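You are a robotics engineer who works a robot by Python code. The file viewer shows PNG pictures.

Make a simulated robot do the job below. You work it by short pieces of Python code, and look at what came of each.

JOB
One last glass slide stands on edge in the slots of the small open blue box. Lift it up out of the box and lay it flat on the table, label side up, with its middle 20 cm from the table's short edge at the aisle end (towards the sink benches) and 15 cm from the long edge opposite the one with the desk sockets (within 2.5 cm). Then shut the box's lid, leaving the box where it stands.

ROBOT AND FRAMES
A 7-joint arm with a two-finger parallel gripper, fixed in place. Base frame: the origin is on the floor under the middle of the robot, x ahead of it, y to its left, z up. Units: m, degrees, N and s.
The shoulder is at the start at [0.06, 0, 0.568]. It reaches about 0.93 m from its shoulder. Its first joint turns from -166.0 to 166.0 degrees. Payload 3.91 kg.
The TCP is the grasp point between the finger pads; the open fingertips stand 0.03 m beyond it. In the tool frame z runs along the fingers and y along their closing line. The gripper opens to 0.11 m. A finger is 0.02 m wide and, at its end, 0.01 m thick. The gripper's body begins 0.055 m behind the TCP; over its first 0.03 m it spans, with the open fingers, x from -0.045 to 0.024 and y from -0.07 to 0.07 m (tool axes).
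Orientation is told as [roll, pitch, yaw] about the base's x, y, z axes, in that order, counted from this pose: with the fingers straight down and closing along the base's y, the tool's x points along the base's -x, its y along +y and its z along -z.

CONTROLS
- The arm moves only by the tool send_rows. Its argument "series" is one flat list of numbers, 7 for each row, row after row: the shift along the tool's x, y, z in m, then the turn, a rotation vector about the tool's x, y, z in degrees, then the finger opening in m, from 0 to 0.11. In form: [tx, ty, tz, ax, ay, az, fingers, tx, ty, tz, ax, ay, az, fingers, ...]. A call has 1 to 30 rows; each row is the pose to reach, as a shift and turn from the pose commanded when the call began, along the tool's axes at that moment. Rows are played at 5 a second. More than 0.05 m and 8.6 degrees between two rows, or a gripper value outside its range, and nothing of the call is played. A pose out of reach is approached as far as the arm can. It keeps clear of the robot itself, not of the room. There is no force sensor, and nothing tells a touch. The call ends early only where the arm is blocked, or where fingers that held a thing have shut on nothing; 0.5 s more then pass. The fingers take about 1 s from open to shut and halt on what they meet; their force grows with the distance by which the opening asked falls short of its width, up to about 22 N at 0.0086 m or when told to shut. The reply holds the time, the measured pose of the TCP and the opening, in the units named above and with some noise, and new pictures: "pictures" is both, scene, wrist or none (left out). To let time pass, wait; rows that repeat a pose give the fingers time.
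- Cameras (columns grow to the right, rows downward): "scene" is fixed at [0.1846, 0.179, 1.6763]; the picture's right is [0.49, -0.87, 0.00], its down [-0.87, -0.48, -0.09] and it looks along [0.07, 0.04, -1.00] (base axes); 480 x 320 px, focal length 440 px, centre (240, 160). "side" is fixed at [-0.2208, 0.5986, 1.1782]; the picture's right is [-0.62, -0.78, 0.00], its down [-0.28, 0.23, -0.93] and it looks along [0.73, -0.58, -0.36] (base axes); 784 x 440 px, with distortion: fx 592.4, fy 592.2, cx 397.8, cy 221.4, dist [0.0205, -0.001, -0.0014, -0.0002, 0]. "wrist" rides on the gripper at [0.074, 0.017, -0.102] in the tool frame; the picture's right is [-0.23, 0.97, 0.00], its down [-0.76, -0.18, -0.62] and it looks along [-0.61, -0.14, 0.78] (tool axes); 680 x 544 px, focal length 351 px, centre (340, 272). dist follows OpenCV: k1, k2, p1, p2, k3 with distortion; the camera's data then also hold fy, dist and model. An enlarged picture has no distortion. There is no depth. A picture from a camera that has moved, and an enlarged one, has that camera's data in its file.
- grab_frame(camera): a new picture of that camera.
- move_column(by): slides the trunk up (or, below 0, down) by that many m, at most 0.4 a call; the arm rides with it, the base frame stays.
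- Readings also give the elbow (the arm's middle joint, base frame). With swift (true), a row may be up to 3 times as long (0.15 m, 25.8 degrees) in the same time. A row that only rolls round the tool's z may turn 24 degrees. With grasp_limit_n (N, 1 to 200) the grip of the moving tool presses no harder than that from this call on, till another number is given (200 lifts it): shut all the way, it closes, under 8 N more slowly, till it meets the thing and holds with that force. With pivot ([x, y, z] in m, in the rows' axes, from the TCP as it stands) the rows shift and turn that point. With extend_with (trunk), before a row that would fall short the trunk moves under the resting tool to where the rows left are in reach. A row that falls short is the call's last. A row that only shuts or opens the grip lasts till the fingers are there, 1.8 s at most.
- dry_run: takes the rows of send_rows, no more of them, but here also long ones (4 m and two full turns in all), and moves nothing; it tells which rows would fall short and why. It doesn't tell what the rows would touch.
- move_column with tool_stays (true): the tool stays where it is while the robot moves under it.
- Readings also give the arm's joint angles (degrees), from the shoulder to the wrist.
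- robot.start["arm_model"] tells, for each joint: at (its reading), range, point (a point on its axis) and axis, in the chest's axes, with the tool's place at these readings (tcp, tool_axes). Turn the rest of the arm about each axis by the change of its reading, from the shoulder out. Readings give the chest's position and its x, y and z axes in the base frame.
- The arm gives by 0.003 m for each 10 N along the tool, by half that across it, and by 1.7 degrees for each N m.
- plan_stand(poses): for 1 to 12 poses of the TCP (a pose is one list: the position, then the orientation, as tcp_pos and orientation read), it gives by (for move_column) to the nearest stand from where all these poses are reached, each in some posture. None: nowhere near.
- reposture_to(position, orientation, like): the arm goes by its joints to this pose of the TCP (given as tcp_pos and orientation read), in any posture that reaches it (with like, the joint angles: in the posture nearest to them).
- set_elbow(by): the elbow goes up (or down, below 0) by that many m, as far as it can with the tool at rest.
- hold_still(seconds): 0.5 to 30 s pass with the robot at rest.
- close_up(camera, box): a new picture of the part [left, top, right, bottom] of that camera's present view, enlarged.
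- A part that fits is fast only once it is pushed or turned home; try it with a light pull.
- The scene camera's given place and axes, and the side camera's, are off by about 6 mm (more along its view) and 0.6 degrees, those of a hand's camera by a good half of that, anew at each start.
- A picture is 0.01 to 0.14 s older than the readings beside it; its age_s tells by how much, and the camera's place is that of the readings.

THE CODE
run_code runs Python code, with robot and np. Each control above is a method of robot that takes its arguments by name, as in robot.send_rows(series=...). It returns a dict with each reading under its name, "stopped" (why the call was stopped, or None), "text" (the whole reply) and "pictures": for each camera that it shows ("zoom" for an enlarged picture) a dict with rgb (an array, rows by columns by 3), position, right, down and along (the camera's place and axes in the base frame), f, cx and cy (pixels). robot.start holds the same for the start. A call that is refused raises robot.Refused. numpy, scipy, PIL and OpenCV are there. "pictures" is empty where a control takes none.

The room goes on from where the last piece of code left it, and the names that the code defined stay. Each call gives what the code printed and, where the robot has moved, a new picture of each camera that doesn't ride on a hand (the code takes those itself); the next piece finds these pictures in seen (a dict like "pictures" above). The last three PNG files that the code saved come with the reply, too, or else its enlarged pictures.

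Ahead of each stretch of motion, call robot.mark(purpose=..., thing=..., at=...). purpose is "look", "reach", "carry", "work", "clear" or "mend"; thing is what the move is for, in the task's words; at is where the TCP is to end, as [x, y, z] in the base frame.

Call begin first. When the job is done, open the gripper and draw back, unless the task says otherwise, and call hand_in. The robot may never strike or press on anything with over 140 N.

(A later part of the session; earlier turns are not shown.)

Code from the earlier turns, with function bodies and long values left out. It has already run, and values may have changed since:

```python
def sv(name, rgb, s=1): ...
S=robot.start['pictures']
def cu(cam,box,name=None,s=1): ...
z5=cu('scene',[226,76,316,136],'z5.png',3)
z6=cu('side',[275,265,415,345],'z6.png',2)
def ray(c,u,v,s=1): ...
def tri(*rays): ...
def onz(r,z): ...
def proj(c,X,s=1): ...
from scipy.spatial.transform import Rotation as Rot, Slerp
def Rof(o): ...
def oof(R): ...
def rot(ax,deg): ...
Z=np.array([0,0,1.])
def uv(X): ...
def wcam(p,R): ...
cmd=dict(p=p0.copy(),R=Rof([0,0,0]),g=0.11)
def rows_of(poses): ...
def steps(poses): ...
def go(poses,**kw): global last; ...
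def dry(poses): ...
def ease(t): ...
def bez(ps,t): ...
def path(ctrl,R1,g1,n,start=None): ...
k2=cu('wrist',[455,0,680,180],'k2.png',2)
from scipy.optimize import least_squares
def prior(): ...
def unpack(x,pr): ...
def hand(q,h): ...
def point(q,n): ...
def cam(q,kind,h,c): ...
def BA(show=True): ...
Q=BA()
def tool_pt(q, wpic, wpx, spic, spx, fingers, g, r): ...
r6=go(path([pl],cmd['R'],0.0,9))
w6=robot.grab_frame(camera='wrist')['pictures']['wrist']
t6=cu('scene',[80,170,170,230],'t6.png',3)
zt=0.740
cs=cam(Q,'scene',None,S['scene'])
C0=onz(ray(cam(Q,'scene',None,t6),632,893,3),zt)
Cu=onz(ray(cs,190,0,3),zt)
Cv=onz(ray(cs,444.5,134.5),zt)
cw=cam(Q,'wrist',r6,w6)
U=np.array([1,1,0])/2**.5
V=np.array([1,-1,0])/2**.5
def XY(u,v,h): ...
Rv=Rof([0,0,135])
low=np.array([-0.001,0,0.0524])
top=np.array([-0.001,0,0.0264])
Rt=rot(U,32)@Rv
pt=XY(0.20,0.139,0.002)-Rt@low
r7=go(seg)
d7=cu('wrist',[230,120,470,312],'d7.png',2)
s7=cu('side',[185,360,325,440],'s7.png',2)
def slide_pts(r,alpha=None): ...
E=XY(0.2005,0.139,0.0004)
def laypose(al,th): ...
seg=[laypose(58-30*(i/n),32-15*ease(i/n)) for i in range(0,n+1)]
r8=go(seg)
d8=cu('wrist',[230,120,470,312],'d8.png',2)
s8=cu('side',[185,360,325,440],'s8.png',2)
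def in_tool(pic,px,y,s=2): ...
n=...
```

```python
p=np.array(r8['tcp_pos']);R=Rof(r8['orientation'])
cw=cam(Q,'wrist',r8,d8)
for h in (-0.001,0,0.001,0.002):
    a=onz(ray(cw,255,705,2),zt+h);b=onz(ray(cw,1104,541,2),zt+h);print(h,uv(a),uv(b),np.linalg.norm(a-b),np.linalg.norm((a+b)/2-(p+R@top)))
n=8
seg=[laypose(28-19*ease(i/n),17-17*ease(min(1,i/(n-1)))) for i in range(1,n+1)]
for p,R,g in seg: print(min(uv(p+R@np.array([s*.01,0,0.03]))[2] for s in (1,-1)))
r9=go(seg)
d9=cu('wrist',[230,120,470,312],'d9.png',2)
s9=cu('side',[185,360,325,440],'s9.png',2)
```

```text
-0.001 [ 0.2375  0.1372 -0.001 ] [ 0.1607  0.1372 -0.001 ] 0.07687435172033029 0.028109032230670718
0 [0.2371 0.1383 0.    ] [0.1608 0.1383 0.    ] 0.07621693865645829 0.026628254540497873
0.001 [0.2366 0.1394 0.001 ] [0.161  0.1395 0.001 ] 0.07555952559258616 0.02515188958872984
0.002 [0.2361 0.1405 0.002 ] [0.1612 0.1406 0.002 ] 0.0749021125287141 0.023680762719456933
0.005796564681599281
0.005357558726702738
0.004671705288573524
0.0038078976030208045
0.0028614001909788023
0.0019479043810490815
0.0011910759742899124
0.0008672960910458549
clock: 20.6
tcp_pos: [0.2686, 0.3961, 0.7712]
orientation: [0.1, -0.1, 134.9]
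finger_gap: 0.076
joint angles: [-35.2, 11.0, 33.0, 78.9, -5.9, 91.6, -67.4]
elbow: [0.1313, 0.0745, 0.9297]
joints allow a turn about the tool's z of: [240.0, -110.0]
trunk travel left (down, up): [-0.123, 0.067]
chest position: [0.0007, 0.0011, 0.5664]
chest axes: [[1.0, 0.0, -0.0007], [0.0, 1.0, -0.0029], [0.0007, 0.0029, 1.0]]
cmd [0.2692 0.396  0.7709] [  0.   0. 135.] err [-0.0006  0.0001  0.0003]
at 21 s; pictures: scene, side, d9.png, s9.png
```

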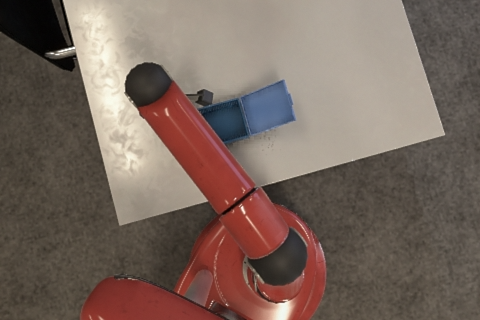

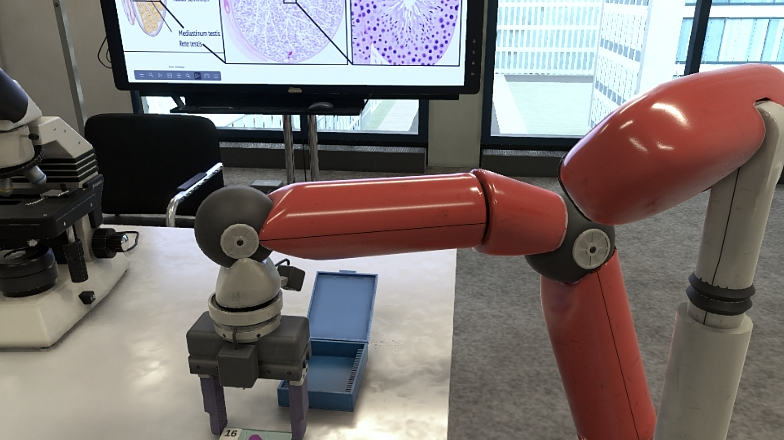

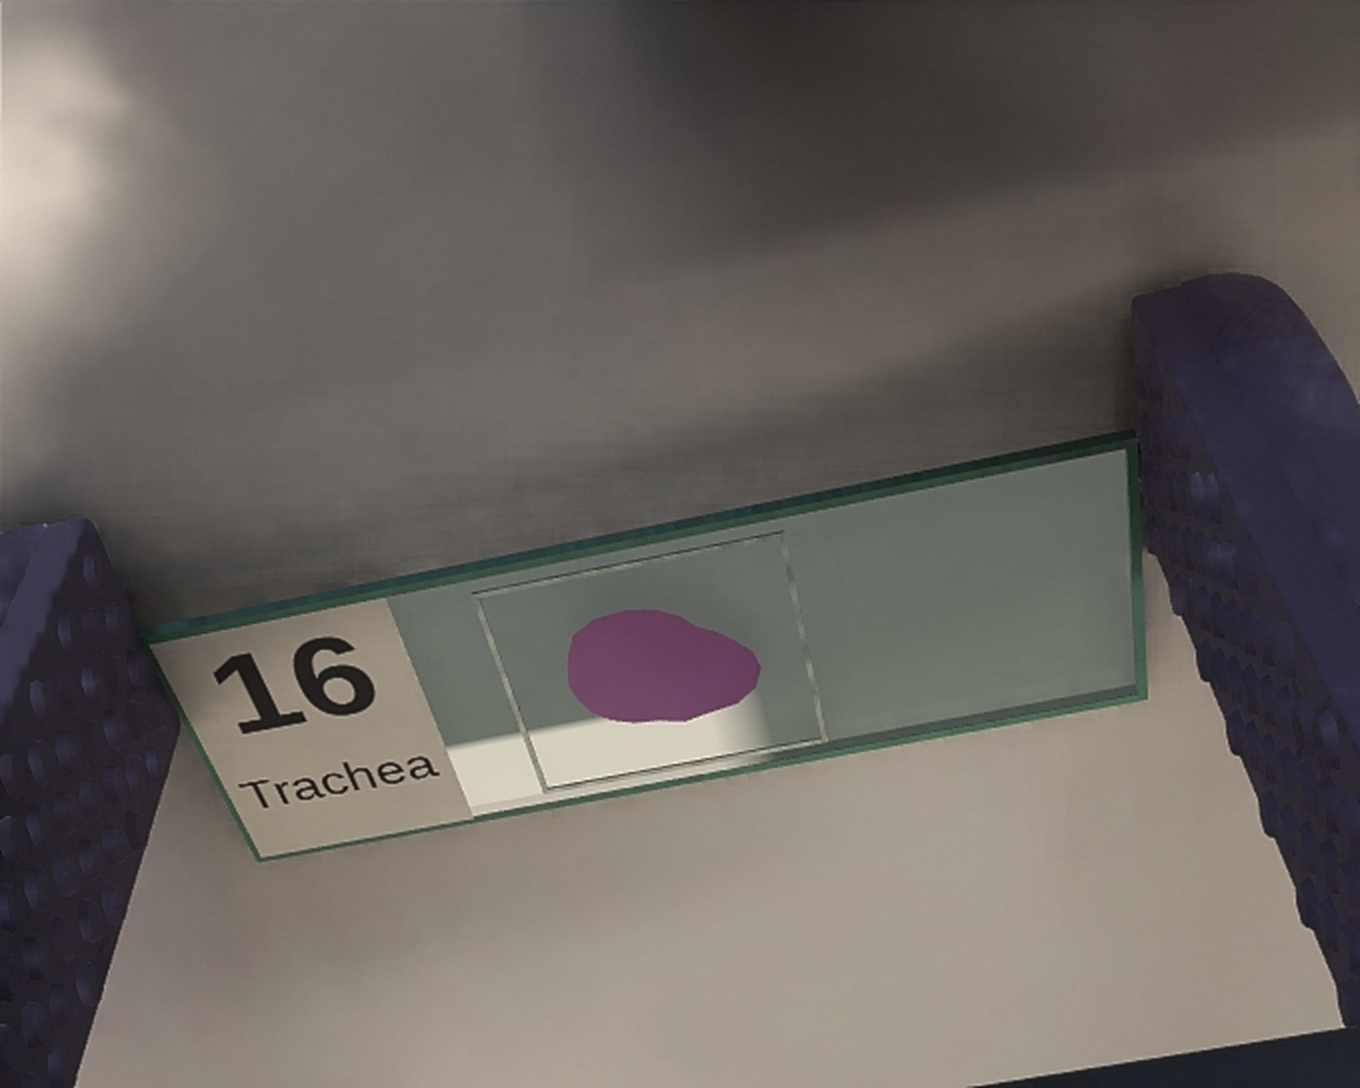

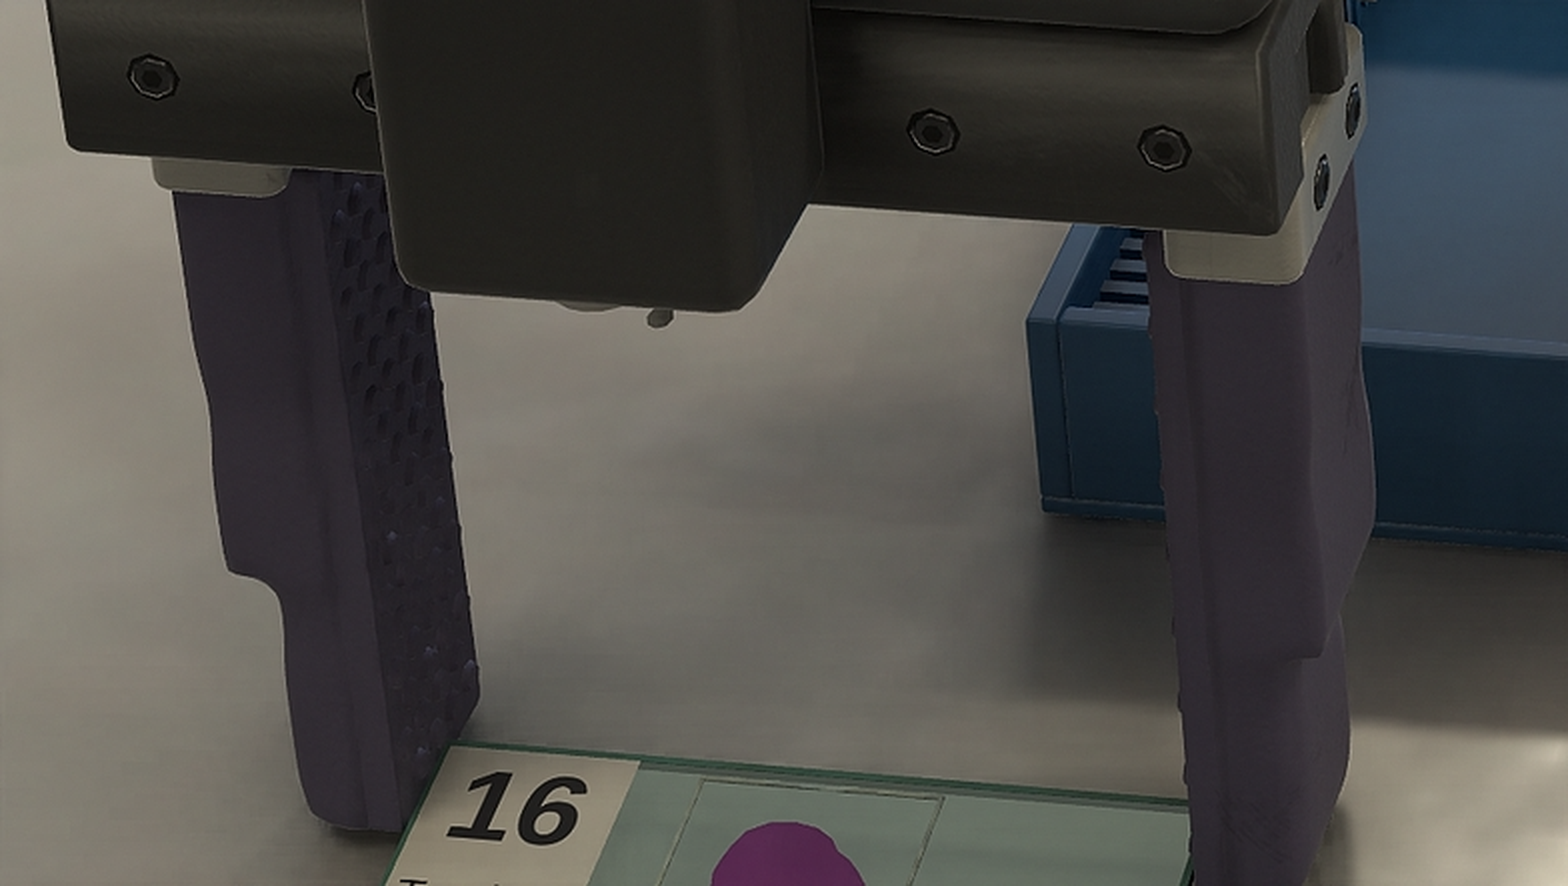

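```python
ck=cam(Q,'wrist',1,k2); c5=cam(Q,'scene',None,z5); c6=cam(Q,'side',None,z6)
print(uv(point(Q,'BL')),uv(point(Q,'lidBL')),uv(point(Q,'FL')),uv(point(Q,'FR')))
H=XY(0.150,0.3155,0.0236)
def er(ph): return -V*np.cos(np.radians(ph))+Z*np.sin(np.radians(ph))
def en(ph): return V*np.sin(np.radians(ph))+Z*np.cos(np.radians(ph))
for nm,rs in [('in',[ray(ck,560,543,2),ray(c5,1111,704,3)]),('out',[ray(ck,490,495,2),ray(c5,1130,700,3)]),('tabout',[ray(ck,398,778,2),ray(c5,1086,454,3)]),('tabin',[ray(ck,420,790,2),ray(c6,902,61,2)])]:
    X,e=tri(*rs); print(nm,(X-H)@U,(X-H)@er(150),(X-H)@en(150),e)
```

```text
[0.1937 0.3138 0.0237] [0.1937 0.3167 0.0239] [0.1935 0.2101 0.0237] [0.1076 0.2103 0.0237]
in -0.042334076586399885 0.10540621619160262 -8.863281227841299e-05 [0.0, 0.0]
out -0.04151538665039338 0.10457624357981493 0.008569963001563104 [0.0002, 0.0002]
tabout -0.010916459840296069 0.10997479287051319 0.004368629509633215 [0.0002, 0.0002]
tabin -0.011073104664730736 0.10988508984254929 0.0018046224124658634 [0.0002, 0.0002]
at 21 s; pictures: none, as the robot has not moved
```

```python
Rl=Rof([0,0,45])
poly=[(0.0015,0),(0.1053,0),(0.1053,0.0018),(0.110,0.0018),(0.110,0.0044),(0.1053,0.0044),(0.1053,0.0085),(0.0015,0.0085)]
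dense=np.concatenate([np.linspace(a,b,400) for a,b in zip(poly,poly[1:])])
G=0.022
def lidpose(ph,th,d,clear=0.0,g=G,side='back'):
    R=rot(U,th)@Rl
    pts=H+np.outer(dense[:,0],er(ph))+np.outer(dense[:,1],en(ph)); K=H+0.110*er(ph)+0.003*en(ph)
    q=(pts-K)@R; m=q[:,2]<=max(d,0.001)
    lo,hi=q[m,1].min(),q[m,1].max()
    y=lo-clear+g/2 if side=='back' else hi+clear-g/2
    return (K+R@np.array([0,y,d-0.03]),R,g),hi-lo
def thf(ph): return -40+ph*80/150
def df(ph): return np.interp(ph,[0,20,60,150],[0.004,0.007,0.012,0.017])
for ph in range(150,-1,-15):
    ps,w=lidpose(ph,thf(ph),df(ph)); print(ph,uv(ps[0]),round(w,4))
ins=lidpose(150,40,0.017,0.004)[0]
prel=(ins[0]-ins[1][:,2]*0.03,ins[1],G)
up=cmd['p']+Z*0.03
segA=[(cmd['p'],cmd['R'],0.09)]
n=20; segB=path([cmd['p']+Z*0.14,prel[0]+Z*0.07-V*0.05,prel[0]],prel[1],G,n)
sl=Slerp([0,1],Rot.from_matrix([cmd['R'],prel[1]]))
def trap(t,a=0.25):
    t=np.clip(t,0,1); v=1/(1-a)
    return v*t*t/(2*a) if t<a else (1-v*(1-t)**2/(2*a) if t>1-a else v*(t-a/2))
segB=[(p,sl(trap((i+1-3)/(n-3))).as_matrix(),0.09 if i<4 else G) for i,(p,R,g) in enumerate(segB)]
for p,R,g in segB: print(uv(p+R@[0,0,0.03]),oof(R).round(),g)
dry(segA+segB)
dry([prel,ins]+[lidpose(ph,thf(ph),df(ph))[0] for ph in range(150,-1,-10)])
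```

```text
150 [0.15   0.4149 0.0907] 0.0129
135 [0.15   0.3971 0.1145] 0.0111
120 [0.15   0.3736 0.1332] 0.0096
105 [0.15   0.3461 0.1454] 0.0087
90 [0.15   0.3172 0.1503] 0.0098
75 [0.15   0.288  0.1478] 0.0108
60 [0.15   0.2604 0.1382] 0.0119
45 [0.15   0.2352 0.1229] 0.0129
30 [0.15   0.2145 0.1018] 0.0137
15 [0.15   0.1994 0.0763] 0.0141
0 [0.15   0.1906 0.048 ] 0.0141
[0.2005 0.1657 0.0034] [  0.   0. 135.] 0.09
[0.2004 0.1661 0.0109] [  0.   0. 135.] 0.09
[0.2001 0.1676 0.0226] [  0.   0. 135.] 0.09
[0.1991 0.1712 0.0375] [  0.  -0. 134.] 0.09
[0.197  0.1781 0.0542] [  1.  -1. 132.] 0.022
[0.1937 0.189  0.0714] [  3.  -2. 128.] 0.022
[0.1891 0.2046 0.0877] [  5.  -4. 122.] 0.022
[0.1836 0.2246 0.102 ] [  8.  -6. 115.] 0.022
[0.1775 0.2486 0.1133] [ 11.  -7. 108.] 0.022
[0.1711 0.2751 0.121 ] [ 15.  -8. 101.] 0.022
[0.165  0.3026 0.125 ] [18. -8. 94.] 0.022
[0.1596 0.3292 0.1253] [22. -8. 86.] 0.022
[0.1551 0.3533 0.1226] [25. -8. 79.] 0.022
[0.1519 0.3737 0.1176] [29. -7. 72.] 0.022
[0.1499 0.3897 0.1112] [32. -6. 65.] 0.022
[0.1492 0.4015 0.1044] [35. -4. 58.] 0.022
[0.1492 0.4095 0.098 ] [37. -2. 52.] 0.022
[0.1495 0.4145 0.0928] [39. -1. 48.] 0.022
[0.1499 0.4172 0.0894] [40. -0. 46.] 0.022
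[0.15   0.418  0.0882] [40.  0. 45.] 0.022
(np.float64(0.029981818015681283), np.float64(7.58570301679848))
would fall short: row 10, 11, 12, 13, 14, 15, 16 (row 10: joint 6 at its end (1 is at the shoulder); short by 0.005 m and 1.0 degrees; another posture of the arm reaches the last pose; with extend_with the robot looks for a place from which the rows are in reach)
(np.float64(0.2876736210831475), np.float64(96.7177134641804))
every row is in reach
at 21 s; pictures: scene, side
```

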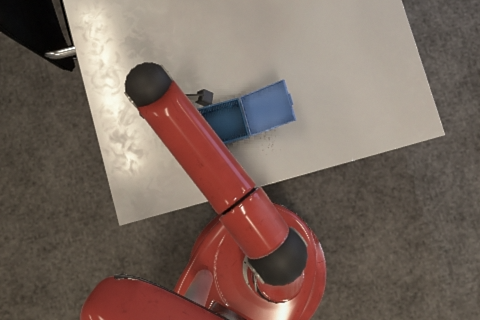

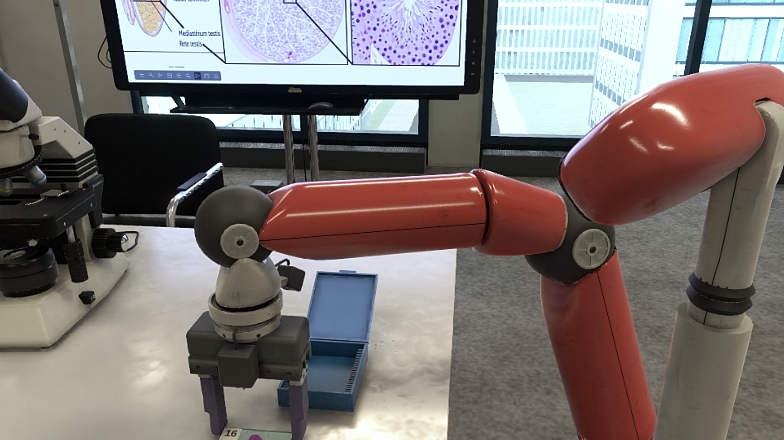

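```python
n=19
tipA=cmd['p']+cmd['R']@[0,0,0.03]; tipB=prel[0]+prel[1]@[0,0,0.03]
segB=[]
for i in range(1,n+1):
    s=trap((i-2)/(n-2)); R=rot(V,6*np.sin(np.pi*s))@sl(s).as_matrix()
    tip=bez([tipA,tipA+Z*0.105,tipB+Z*0.035-V*0.05,tipB],ease(i/n))
    segB.append((tip-R@[0,0,0.03],R,0.09 if i<5 else G))
for p,R,g in segB: print(uv(p+R@[0,0,0.03]),oof(R).round(),g)
dry(segA+segB+[ins]+[lidpose(ph,thf(ph),df(ph))[0] for ph in np.linspace(135,0,9)])
```

```text
[0.2005 0.1657 0.003 ] [  0.   0. 135.] 0.09
[0.2004 0.1661 0.0092] [  0.   0. 135.] 0.09
[0.2    0.1678 0.0189] [  0.  -0. 134.] 0.09
[0.1989 0.172  0.0312] [  0.  -1. 132.] 0.09
[0.197 0.18  0.045] [  1.  -3. 128.] 0.022
[0.1939 0.1927 0.0591] [  2.  -5. 122.] 0.022
[0.1896 0.2105 0.0725] [  4.  -7. 116.] 0.022
[0.1844 0.233  0.0842] [  7.  -9. 109.] 0.022
[0.1784 0.2592 0.0934] [ 10. -11. 102.] 0.022
[0.1721 0.2873 0.0999] [ 14. -12.  94.] 0.022
[0.1661 0.3154 0.1036] [ 18. -13.  87.] 0.022
[0.1609 0.3417 0.1046] [ 22. -12.  80.] 0.022
[0.1566 0.3647 0.1035] [ 26. -11.  72.] 0.022
[0.1535 0.3834 0.1009] [31. -9. 65.] 0.022
[0.1516 0.3975 0.0975] [34. -7. 58.] 0.022
[0.1505 0.4074 0.0939] [37. -4. 52.] 0.022
[0.1501 0.4136 0.0909] [39. -2. 48.] 0.022
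[0.15   0.4169 0.0889] [40. -0. 46.] 0.022
[0.15   0.418  0.0882] [40.  0. 45.] 0.022
(np.float64(0.033748438348697334), np.float64(9.000000000000002))
every row is in reach
at 21 s; pictures: scene, side
```

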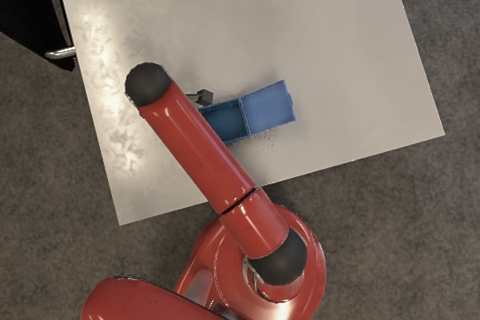

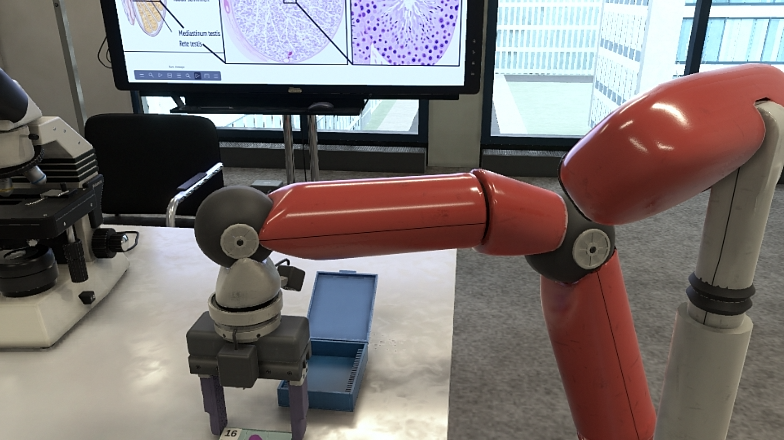

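```python
robot.mark(purpose='clear',thing='the glass slide',at=cmd['p'].tolist())
r10=go(segA)
d10=cu('wrist',[230,120,470,312],'d10.png',2)
segB=[]
for i in range(1,n+1):
    s=trap((i-2)/(n-2)); R=rot(V,7*np.sin(np.pi*s))@sl(s).as_matrix()
    tip=bez([tipA,tipA+Z*0.105,tipB+Z*0.04-V*0.035,tipB],ease(i/n))
    segB.append((tip-R@[0,0,0.03],R,0.09 if i<5 else G))
dry(segB)
```

```text
clock: 21.2
tcp_pos: [0.2685, 0.396, 0.7708]
orientation: [0.1, -0.1, 134.9]
finger_gap: 0.0898
joint angles: [-35.2, 11.0, 33.0, 79.0, -5.8, 91.6, -67.4]
elbow: [0.1313, 0.0745, 0.9297]
joints allow a turn about the tool's z of: [240.0, -110.0]
trunk travel left (down, up): [-0.123, 0.067]
chest position: [0.0007, 0.0012, 0.5664]
chest axes: [[1.0, 0.0, -0.0007], [0.0, 1.0, -0.0029], [0.0007, 0.0029, 1.0]]
cmd [0.2692 0.396  0.7709] [  0.   0. 135.] err [-0.0007  0.     -0.0001]
(np.float64(0.03198242937885357), np.float64(8.10282586098986))
every row is in reach
at 21 s; pictures: scene, side, d10.png
```

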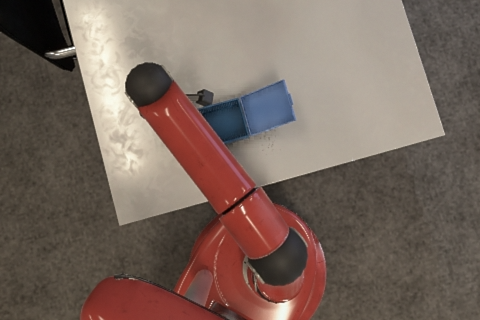

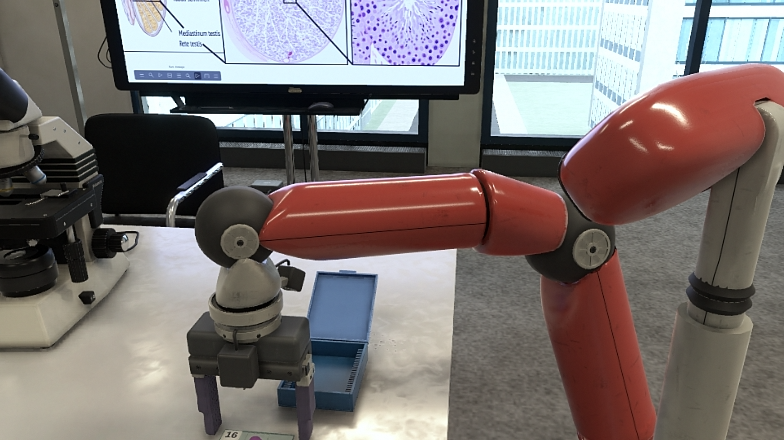

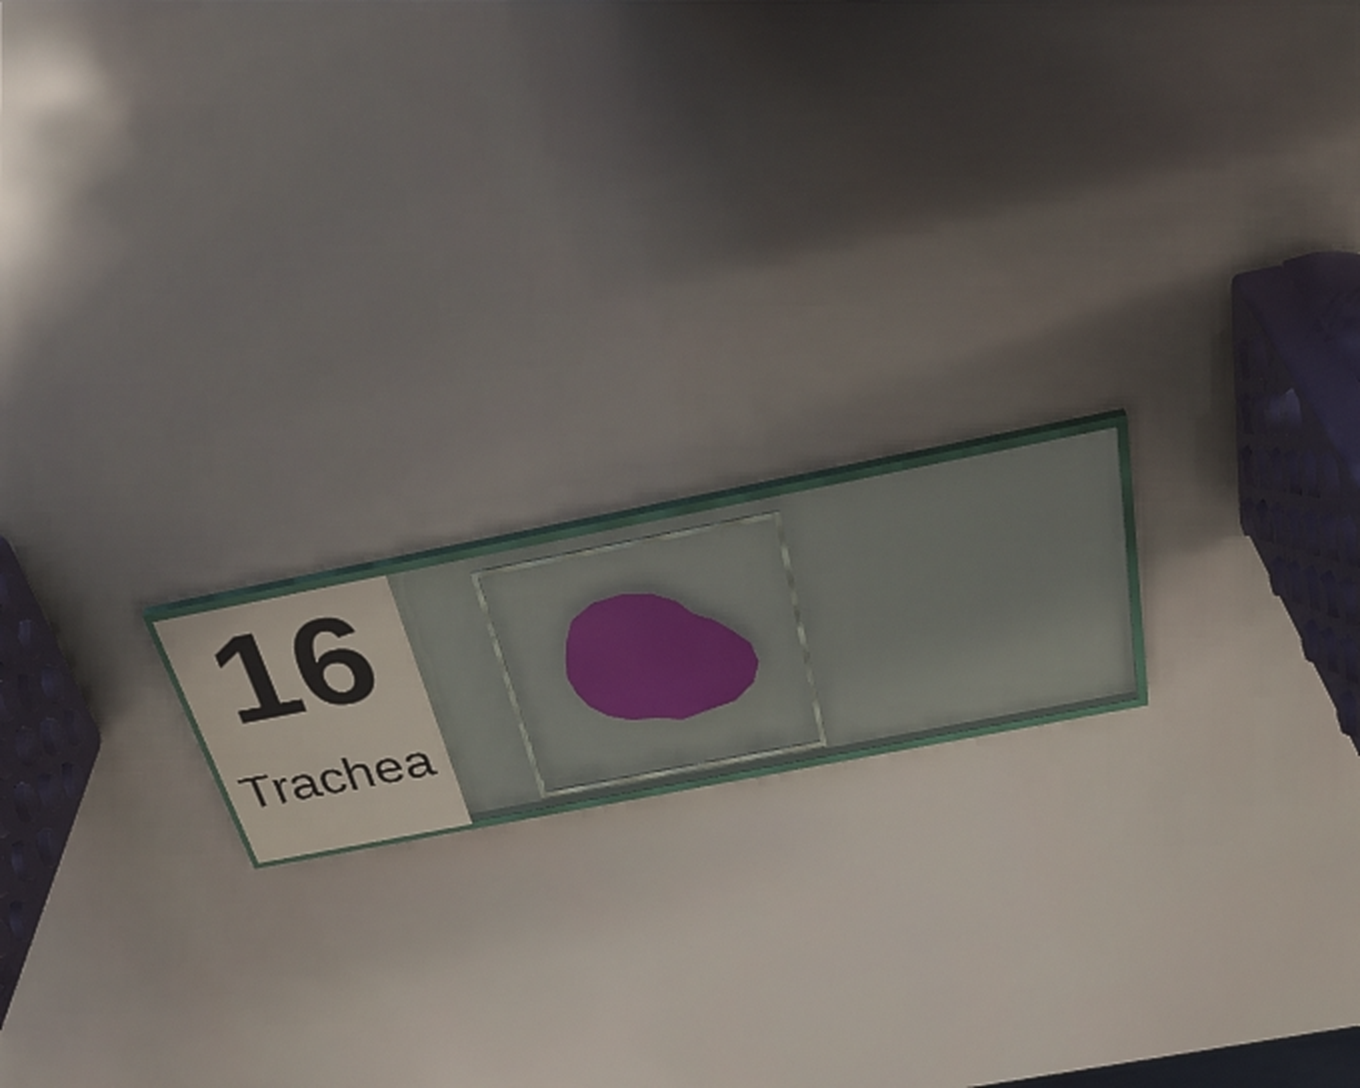

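```python
cw=cam(Q,'wrist',r10,d10)
cs_=np.array([uv(onz(ray(cw,*px,2),zt+0.001)) for px in [(143,618),(1127,417),(1148,705),(254,868)]]); print(cs_,cs_.mean(0))
robot.mark(purpose='reach',thing="the box's lid",at=ins[0].tolist())
r11=go(segB)
w11=cu('wrist',[170,30,510,302],'w11.png',2)
cw=cam(Q,'wrist',r11,w11)
print([proj(cw,H+U*u+er(150)*r+en(150)*t,2) for u,r,t in [(-0.043,0.1053,0),(-0.043,0.1053,0.0085),(-0.011,0.11,0.003),(0.043,0.1053,0)]])
```

```text
[[0.2383 0.1654 0.001 ]
 [0.162  0.1653 0.001 ]
 [0.1621 0.1393 0.001 ]
 [0.2383 0.1396 0.001 ]] [0.2002 0.1524 0.001 ]
clock: 25.6
tcp_pos: [0.4241, 0.1681, 0.8504]
orientation: [39.7, 0.1, 45.0]
finger_gap: 0.0355
joint angles: [18.4, 16.0, 38.4, 68.2, 28.4, 114.3, -16.2]
elbow: [0.1933, -0.0178, 0.9206]
joints allow a turn about the tool's z of: [190.0, -210.0]
trunk travel left (down, up): [-0.123, 0.067]
chest position: [0.0003, 0.0014, 0.5675]
chest axes: [[1.0, 0.0, -0.0018], [0.0, 1.0, -0.0014], [0.0018, 0.0014, 1.0]]
cmd [0.4256 0.1682 0.8512] [40.  0. 45.] err [-0.0015 -0.0001 -0.0008]
[array([590.9349, 279.2678]), array([515.5458, 291.698 ]), array([627.0685, 604.7523]), array([759.1507, 955.3881])]
at 26 s; pictures: scene, side, w11.png
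```

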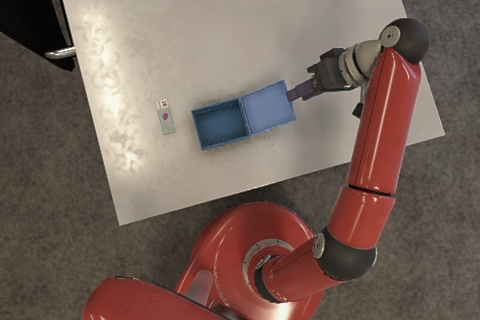

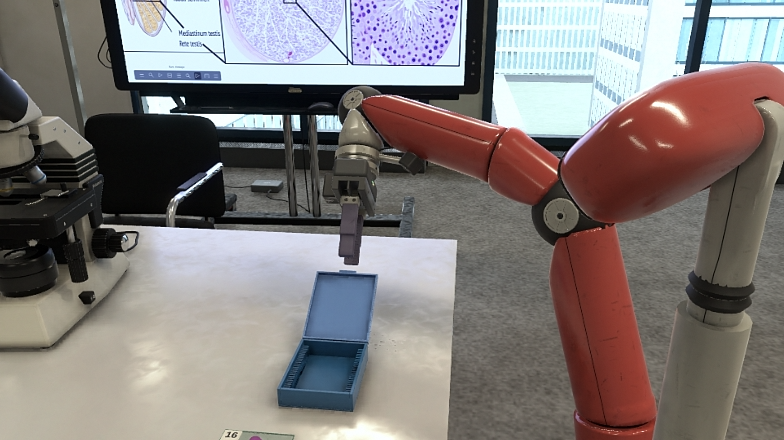

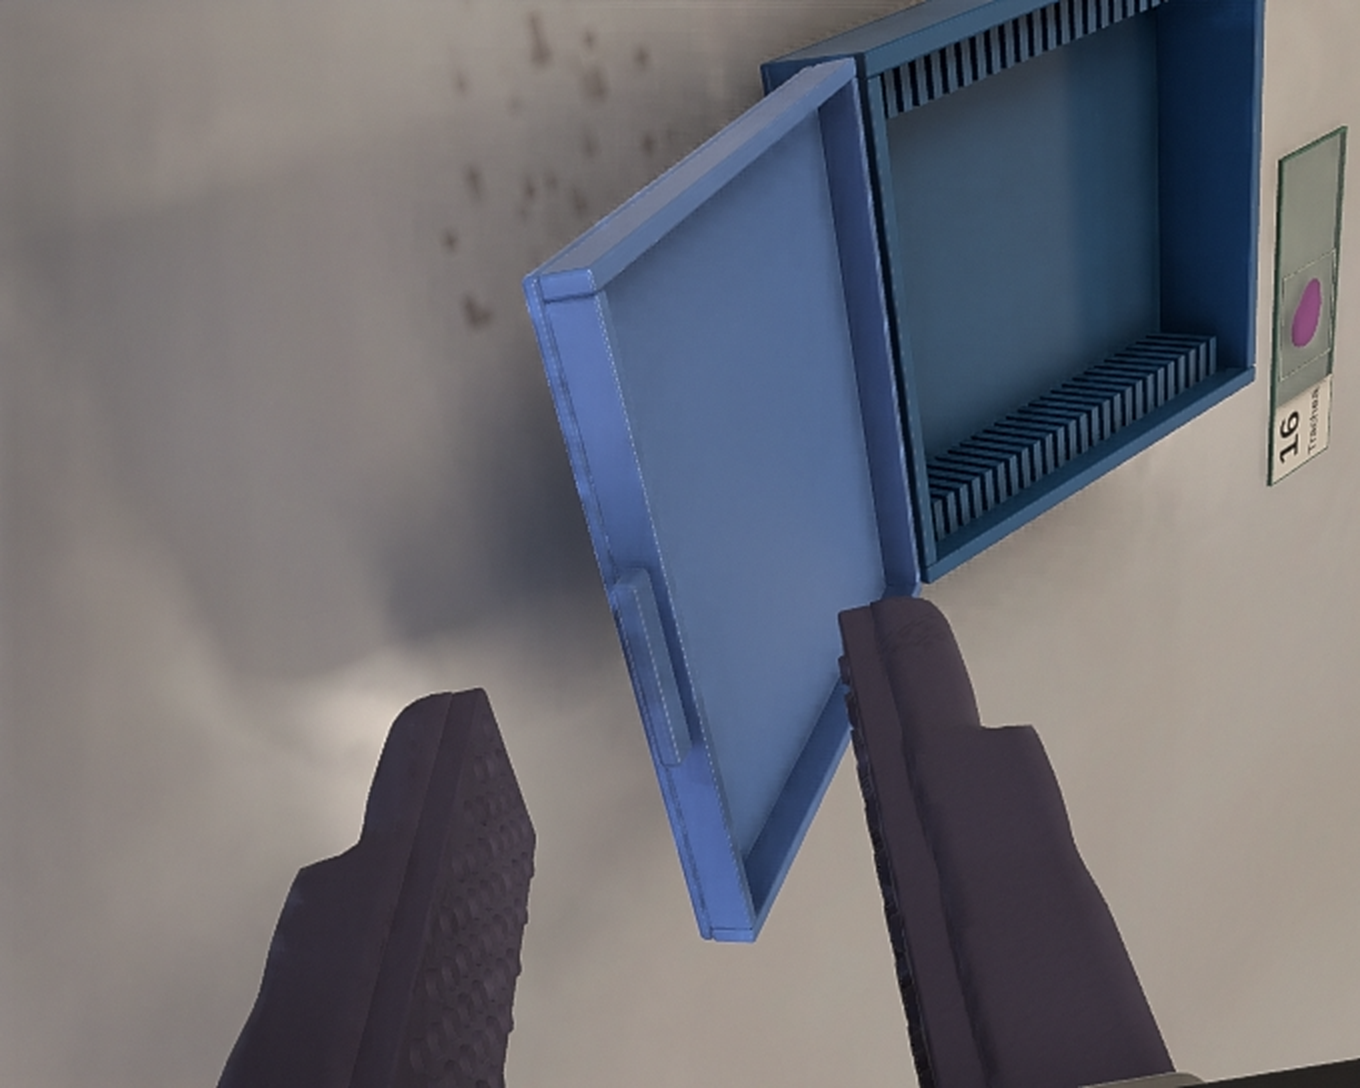

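```python
w12=cu('wrist',[170,30,510,302],'w12.png',1)
def lean(ps,deg):
    p,R,g=ps; piv=np.array([0,0,0.022]); R2=R@rot([0,1,0],-deg)
    return (p+R@piv-R2@piv,R2,g)
def lf(ph): return np.interp(ph,[0,30,70,120,150],[0,2,7,7,3])
ins2=lean(ins,3); print(uv(ins2[0]+ins2[1][:,2])-uv(ins2[0]))
segC=path([ins2[0]],ins2[1],G,5)
phs=[150-85*trap(i/16,0.2) for i in range(1,17)]
segD=[lean(lidpose(ph,thf(ph),df(ph),0.002 if i==0 else 0)[0],lf(ph)) for i,ph in enumerate(phs)]
dry(segC+segD+[lean(lidpose(ph,thf(ph),df(ph))[0],lf(ph)) for ph in np.linspace(57,0,8)])
```

```text
[ 0.0523 -0.6419 -0.765 ]
(np.float64(0.016177378215398122), np.float64(4.460487109891734))
every row is in reach
at 26 s; pictures: scene, side, w12.png
```

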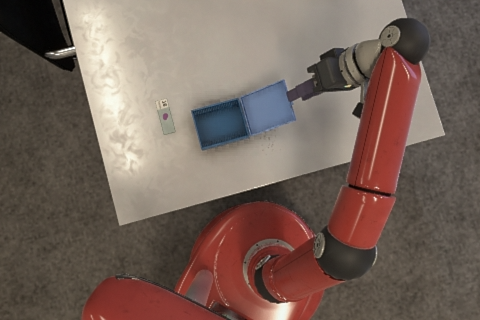

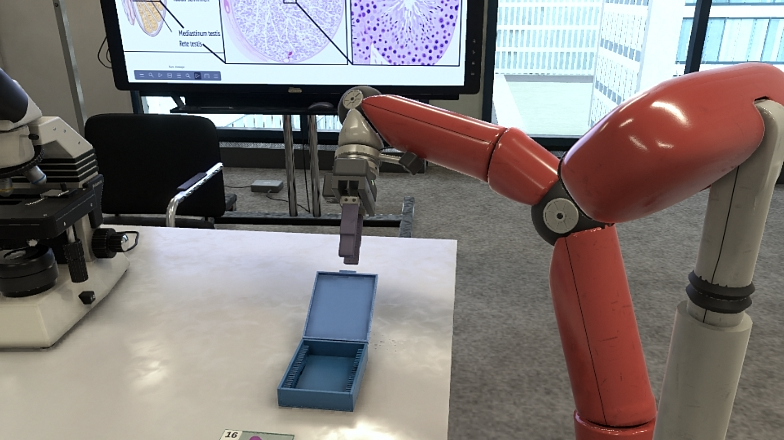

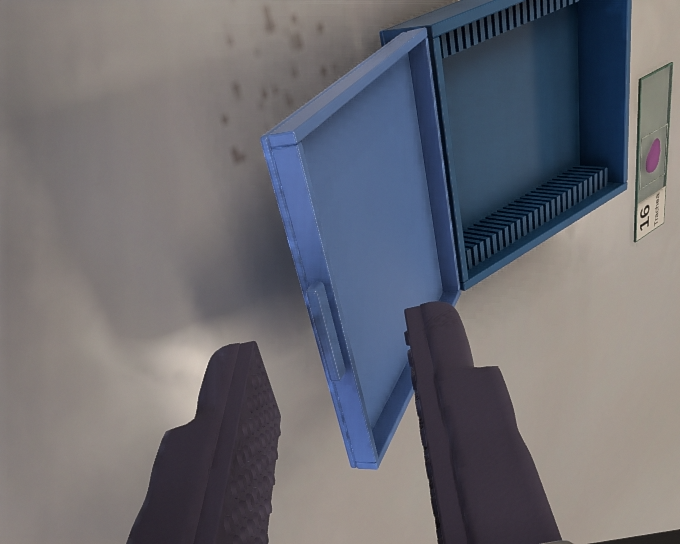

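```python
robot.mark(purpose='reach',thing="the box's lid",at=ins2[0].tolist())
r12=go(segC,grasp_limit_n=10)
if abs(r12['finger_gap']-G)<0.002 and r12['stopped'] is None:
    phs=[150-35*trap(i/8,0.3) for i in range(1,9)]
    segD=[lean(lidpose(ph,thf(ph),df(ph),0.002 if i==0 else 0)[0],lf(ph)) for i,ph in enumerate(phs)]
    robot.mark(purpose='work',thing="the box's lid",at=lidpose(0,-40,0.004)[0][0].tolist())
    r12=go(segD)
w12=cu('wrist',[170,30,510,302],'w12.png',2)
s12=cu('side',[260,335,400,415],'s12.png',2)
```

```text
clock: 27.6
tcp_pos: [0.4104, 0.1808, 0.8276]
orientation: [39.9, -2.1, 43.0]
finger_gap: 0.0219
joint angles: [20.4, 11.3, 38.0, 77.7, 31.1, 107.6, -20.0]
elbow: [0.1648, -0.0132, 0.9279]
joints allow a turn about the tool's z of: [190.0, -220.0]
trunk travel left (down, up): [-0.123, 0.067]
chest position: [0.0002, 0.0014, 0.5675]
chest axes: [[1.0, 0.0, -0.0016], [0.0, 1.0, -0.0014], [0.0016, 0.0014, 1.0]]
cmd [0.4111 0.181  0.8281] [40.0387 -2.2977 43.0706] err [-0.0007 -0.0002 -0.0005]
clock: 29.6
tcp_pos: [0.3714, 0.2184, 0.8788]
orientation: [21.1, -6.4, 42.5]
finger_gap: 0.0219
joint angles: [15.0, 2.7, 40.4, 72.5, 21.2, 104.8, -12.7]
elbow: [0.1108, 0.0096, 0.9417]
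joints allow a turn about the tool's z of: [180.0, -160.0]
trunk travel left (down, up): [-0.123, 0.067]
chest position: [-0.0001, 0.0016, 0.5675]
chest axes: [[1.0, 0.0, -0.001], [0.0, 1.0, -0.0018], [0.001, 0.0018, 1.0]]
cmd [0.3723 0.2177 0.8779] [21.479  -6.5182 42.4424] err [-0.0009  0.0007  0.0009]
at 30 s; pictures: scene, side, w12.png, s12.png
```

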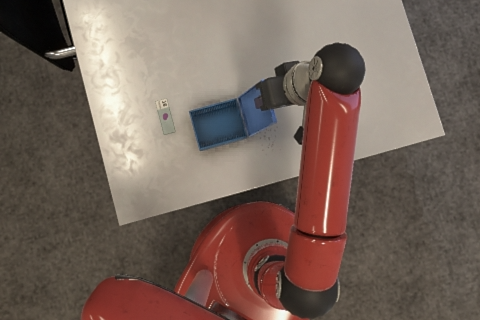

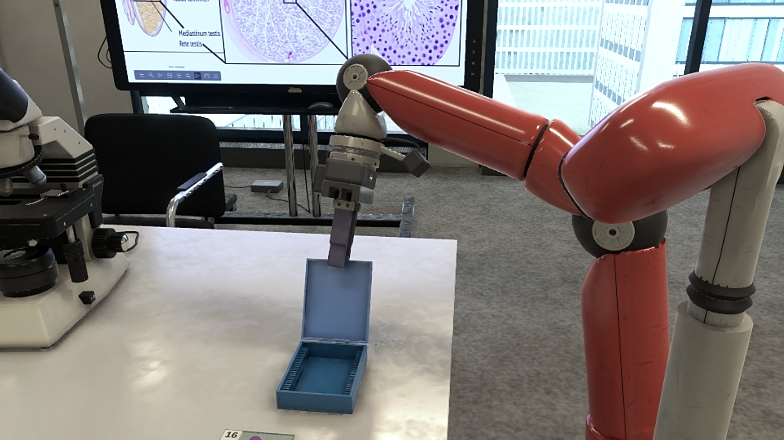

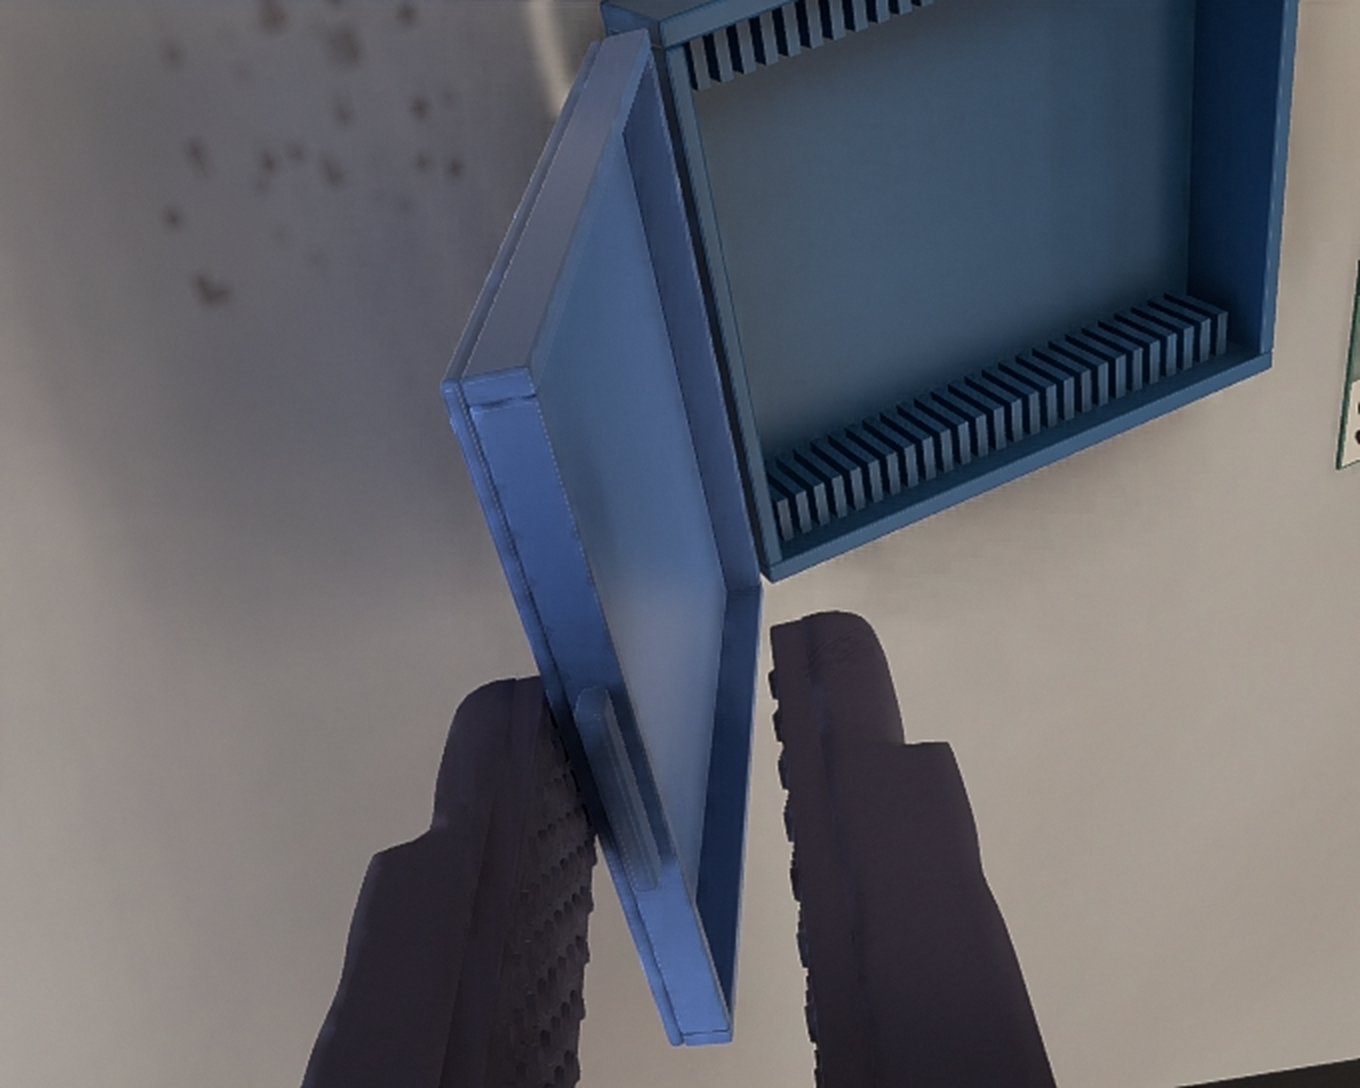

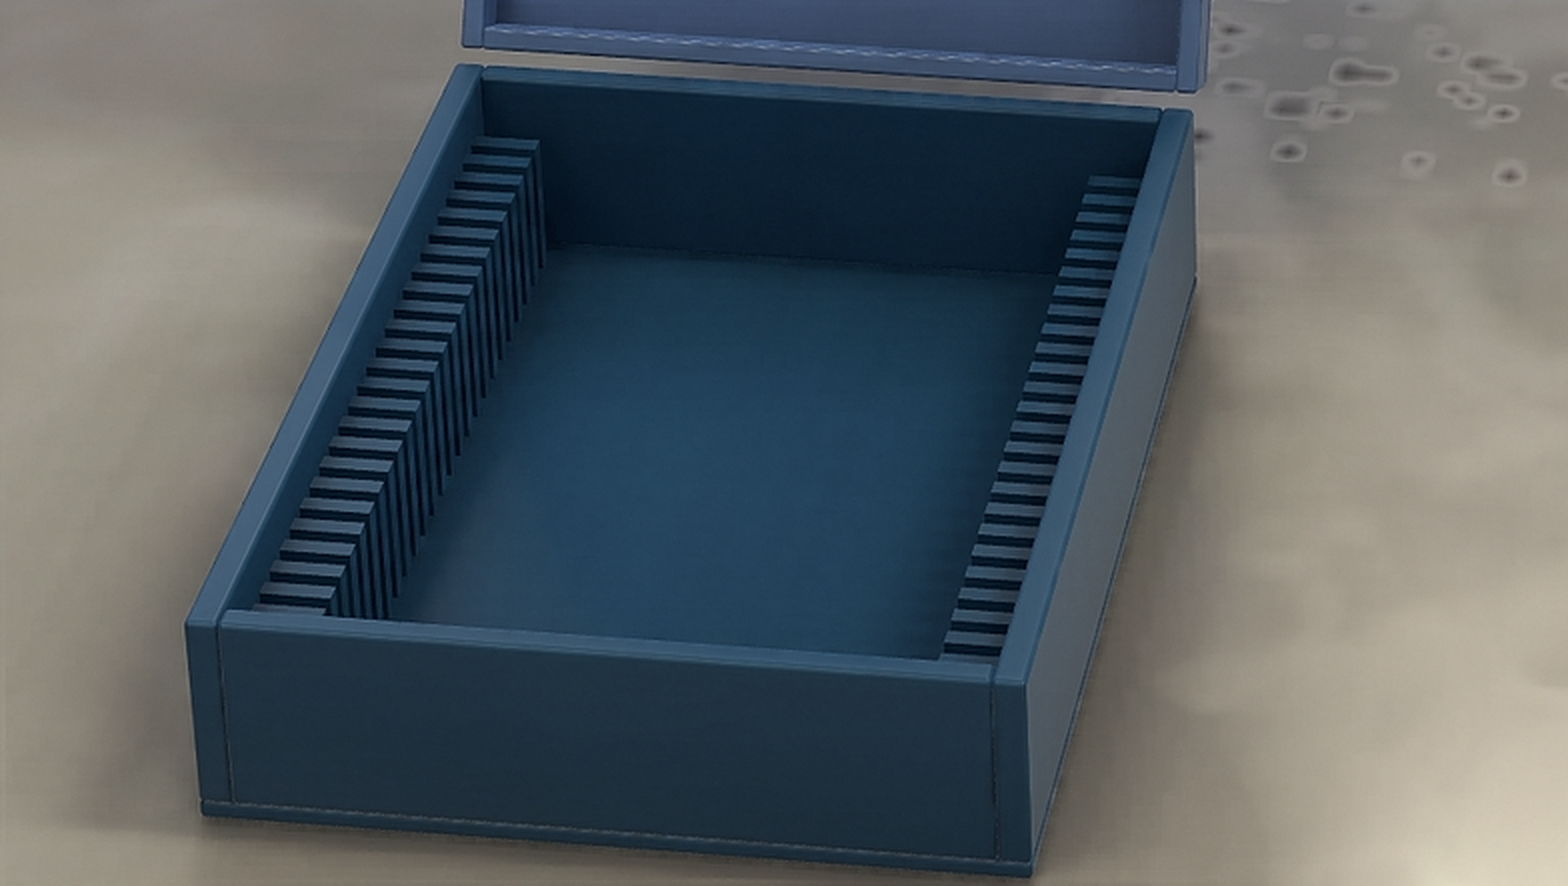

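```python
def boxfit(ob,x0=(0.150,0.311,0,117)):
    def pt(x,n):
        A=rot(Z,x[2]); Hh=XY(x[0],x[1],0.0236)
        if n[0]=='b': return Hh+A@(U*n[1]+er(0)*n[2]+en(0)*n[3])
        return Hh+A@(U*n[1]+er(x[3])*n[2]+en(x[3])*n[3])
    o=least_squares(lambda x:np.concatenate([proj(c,pt(x,n),s)-px for c,px,s,n in ob]),x0,x_scale=[1e-3,1e-3,1,1]); print(o.x,o.fun.round(1)); return o.x
bFL=('b',.043,.1053,0);bFR=('b',-.043,.1053,0);bBL=('b',.043,.0015,0);bBR=('b',-.043,.0015,0)
lFL=('l',.043,.1053,0);lFR=('l',-.043,.1053,0);lFRo=('l',-.043,.1053,.0078);lFLo=('l',.043,.1053,.0078)
cw=cam(Q,'wrist',r12,w12); c_s=cam(Q,'side',None,s12)
x12=boxfit([(c_s,(185,624),2,bFL),(c_s,(1027,683),2,bFR),(c_s,(455,64),2,bBL),(c_s,(1192,111),2,bBR),(cw,(1272,367),2,bFL),(cw,(772,582),2,bBL),(cw,(529,367),2,lFR),(cw,(441,383),2,lFRo),(cw,(732,1043),2,lFL),(cw,(672,1047),2,lFLo)])
p=np.array(r12['tcp_pos']);R=Rof(r12['orientation'])
Hn=XY(x12[0],x12[1],0.0236)
for r_,t_ in [(0.11,0.003),(0.1053,0.0078),(0.1053,0),(0,0)]: print(R.T@(Hn+er(x12[3])*r_+en(x12[3])*t_-p))
```

```text
[  0.1501   0.3104  -0.0207 116.9778] [-0.4 -0.3 -1.1  1.9  2.  -0.1  1.4 -0.4  1.1  0.8 -0.   1.5 -0.7 -0.7 -1.7  1.2  2.1 -0.6  1.4  0.8]
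[-0.0008 -0.0062  0.0177]
[-0.0002 -0.0105  0.0228]
[-0.0003 -0.0027  0.022 ]
[0.0122 0.0083 0.126 ]
at 30 s; pictures: none, as the robot has not moved
```

```python
H0=XY(0.1503,0.3152,0.0236)
def pinchpose(ph,Hh,d=0.017,g=0.0,ln=7):
    R=rot(U,ph-90)@Rl; K=Hh+0.110*er(ph)+0.0039*en(ph)
    return lean((K+R@np.array([0,0,d-0.03]),R,g),ln)
pp=pinchpose(117,Hn,g=G)
pp=(pp[0]+np.array([0.0005,-0.0003,-0.0004]),pp[1],G)
segE=path([pp[0]],pp[1],G,3)+[(pp[0],pp[1],G),(pp[0],pp[1],0.0)]
off=pp[0]-pinchpose(117,Hn)[0]
n=16; segF=[]
for i in range(1,n+1):
    s=trap(i/n,0.2); p,R,g=pinchpose(117-72*s,Hn+(H0-Hn)*min(1,s*2)); segF.append((p+off,R,g))
dry(segE+segF)
robot.mark(purpose='work',thing="the box's lid",at=pp[0].tolist())
r13=go(segE,grasp_limit_n=10)
w13=cu('wrist',[170,30,510,302],'w13.png',2)
s13=cu('side',[260,335,400,415],'s13.png',2)
```

```text
(np.float64(0.012060629399030775), np.float64(5.625000000000001))
every row is in reach
clock: 31.5
tcp_pos: [0.3765, 0.2142, 0.8714]
orientation: [27.2, -6.5, 41.9]
finger_gap: 0.0075
joint angles: [16.6, 3.5, 39.1, 74.4, 26.5, 104.8, -14.5]
elbow: [0.1192, 0.0066, 0.94]
joints allow a turn about the tool's z of: [180.0, -160.0]
trunk travel left (down, up): [-0.123, 0.067]
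chest position: [-0.0, 0.0016, 0.5675]
chest axes: [[1.0, 0.0, -0.0012], [0.0, 1.0, -0.0017], [0.0012, 0.0017, 1.0]]
cmd [0.3765 0.2139 0.8709] [27.1738 -6.2338 41.8095] err [0.     0.0003 0.0005]
at 32 s; pictures: scene, side, w13.png, s13.png
```

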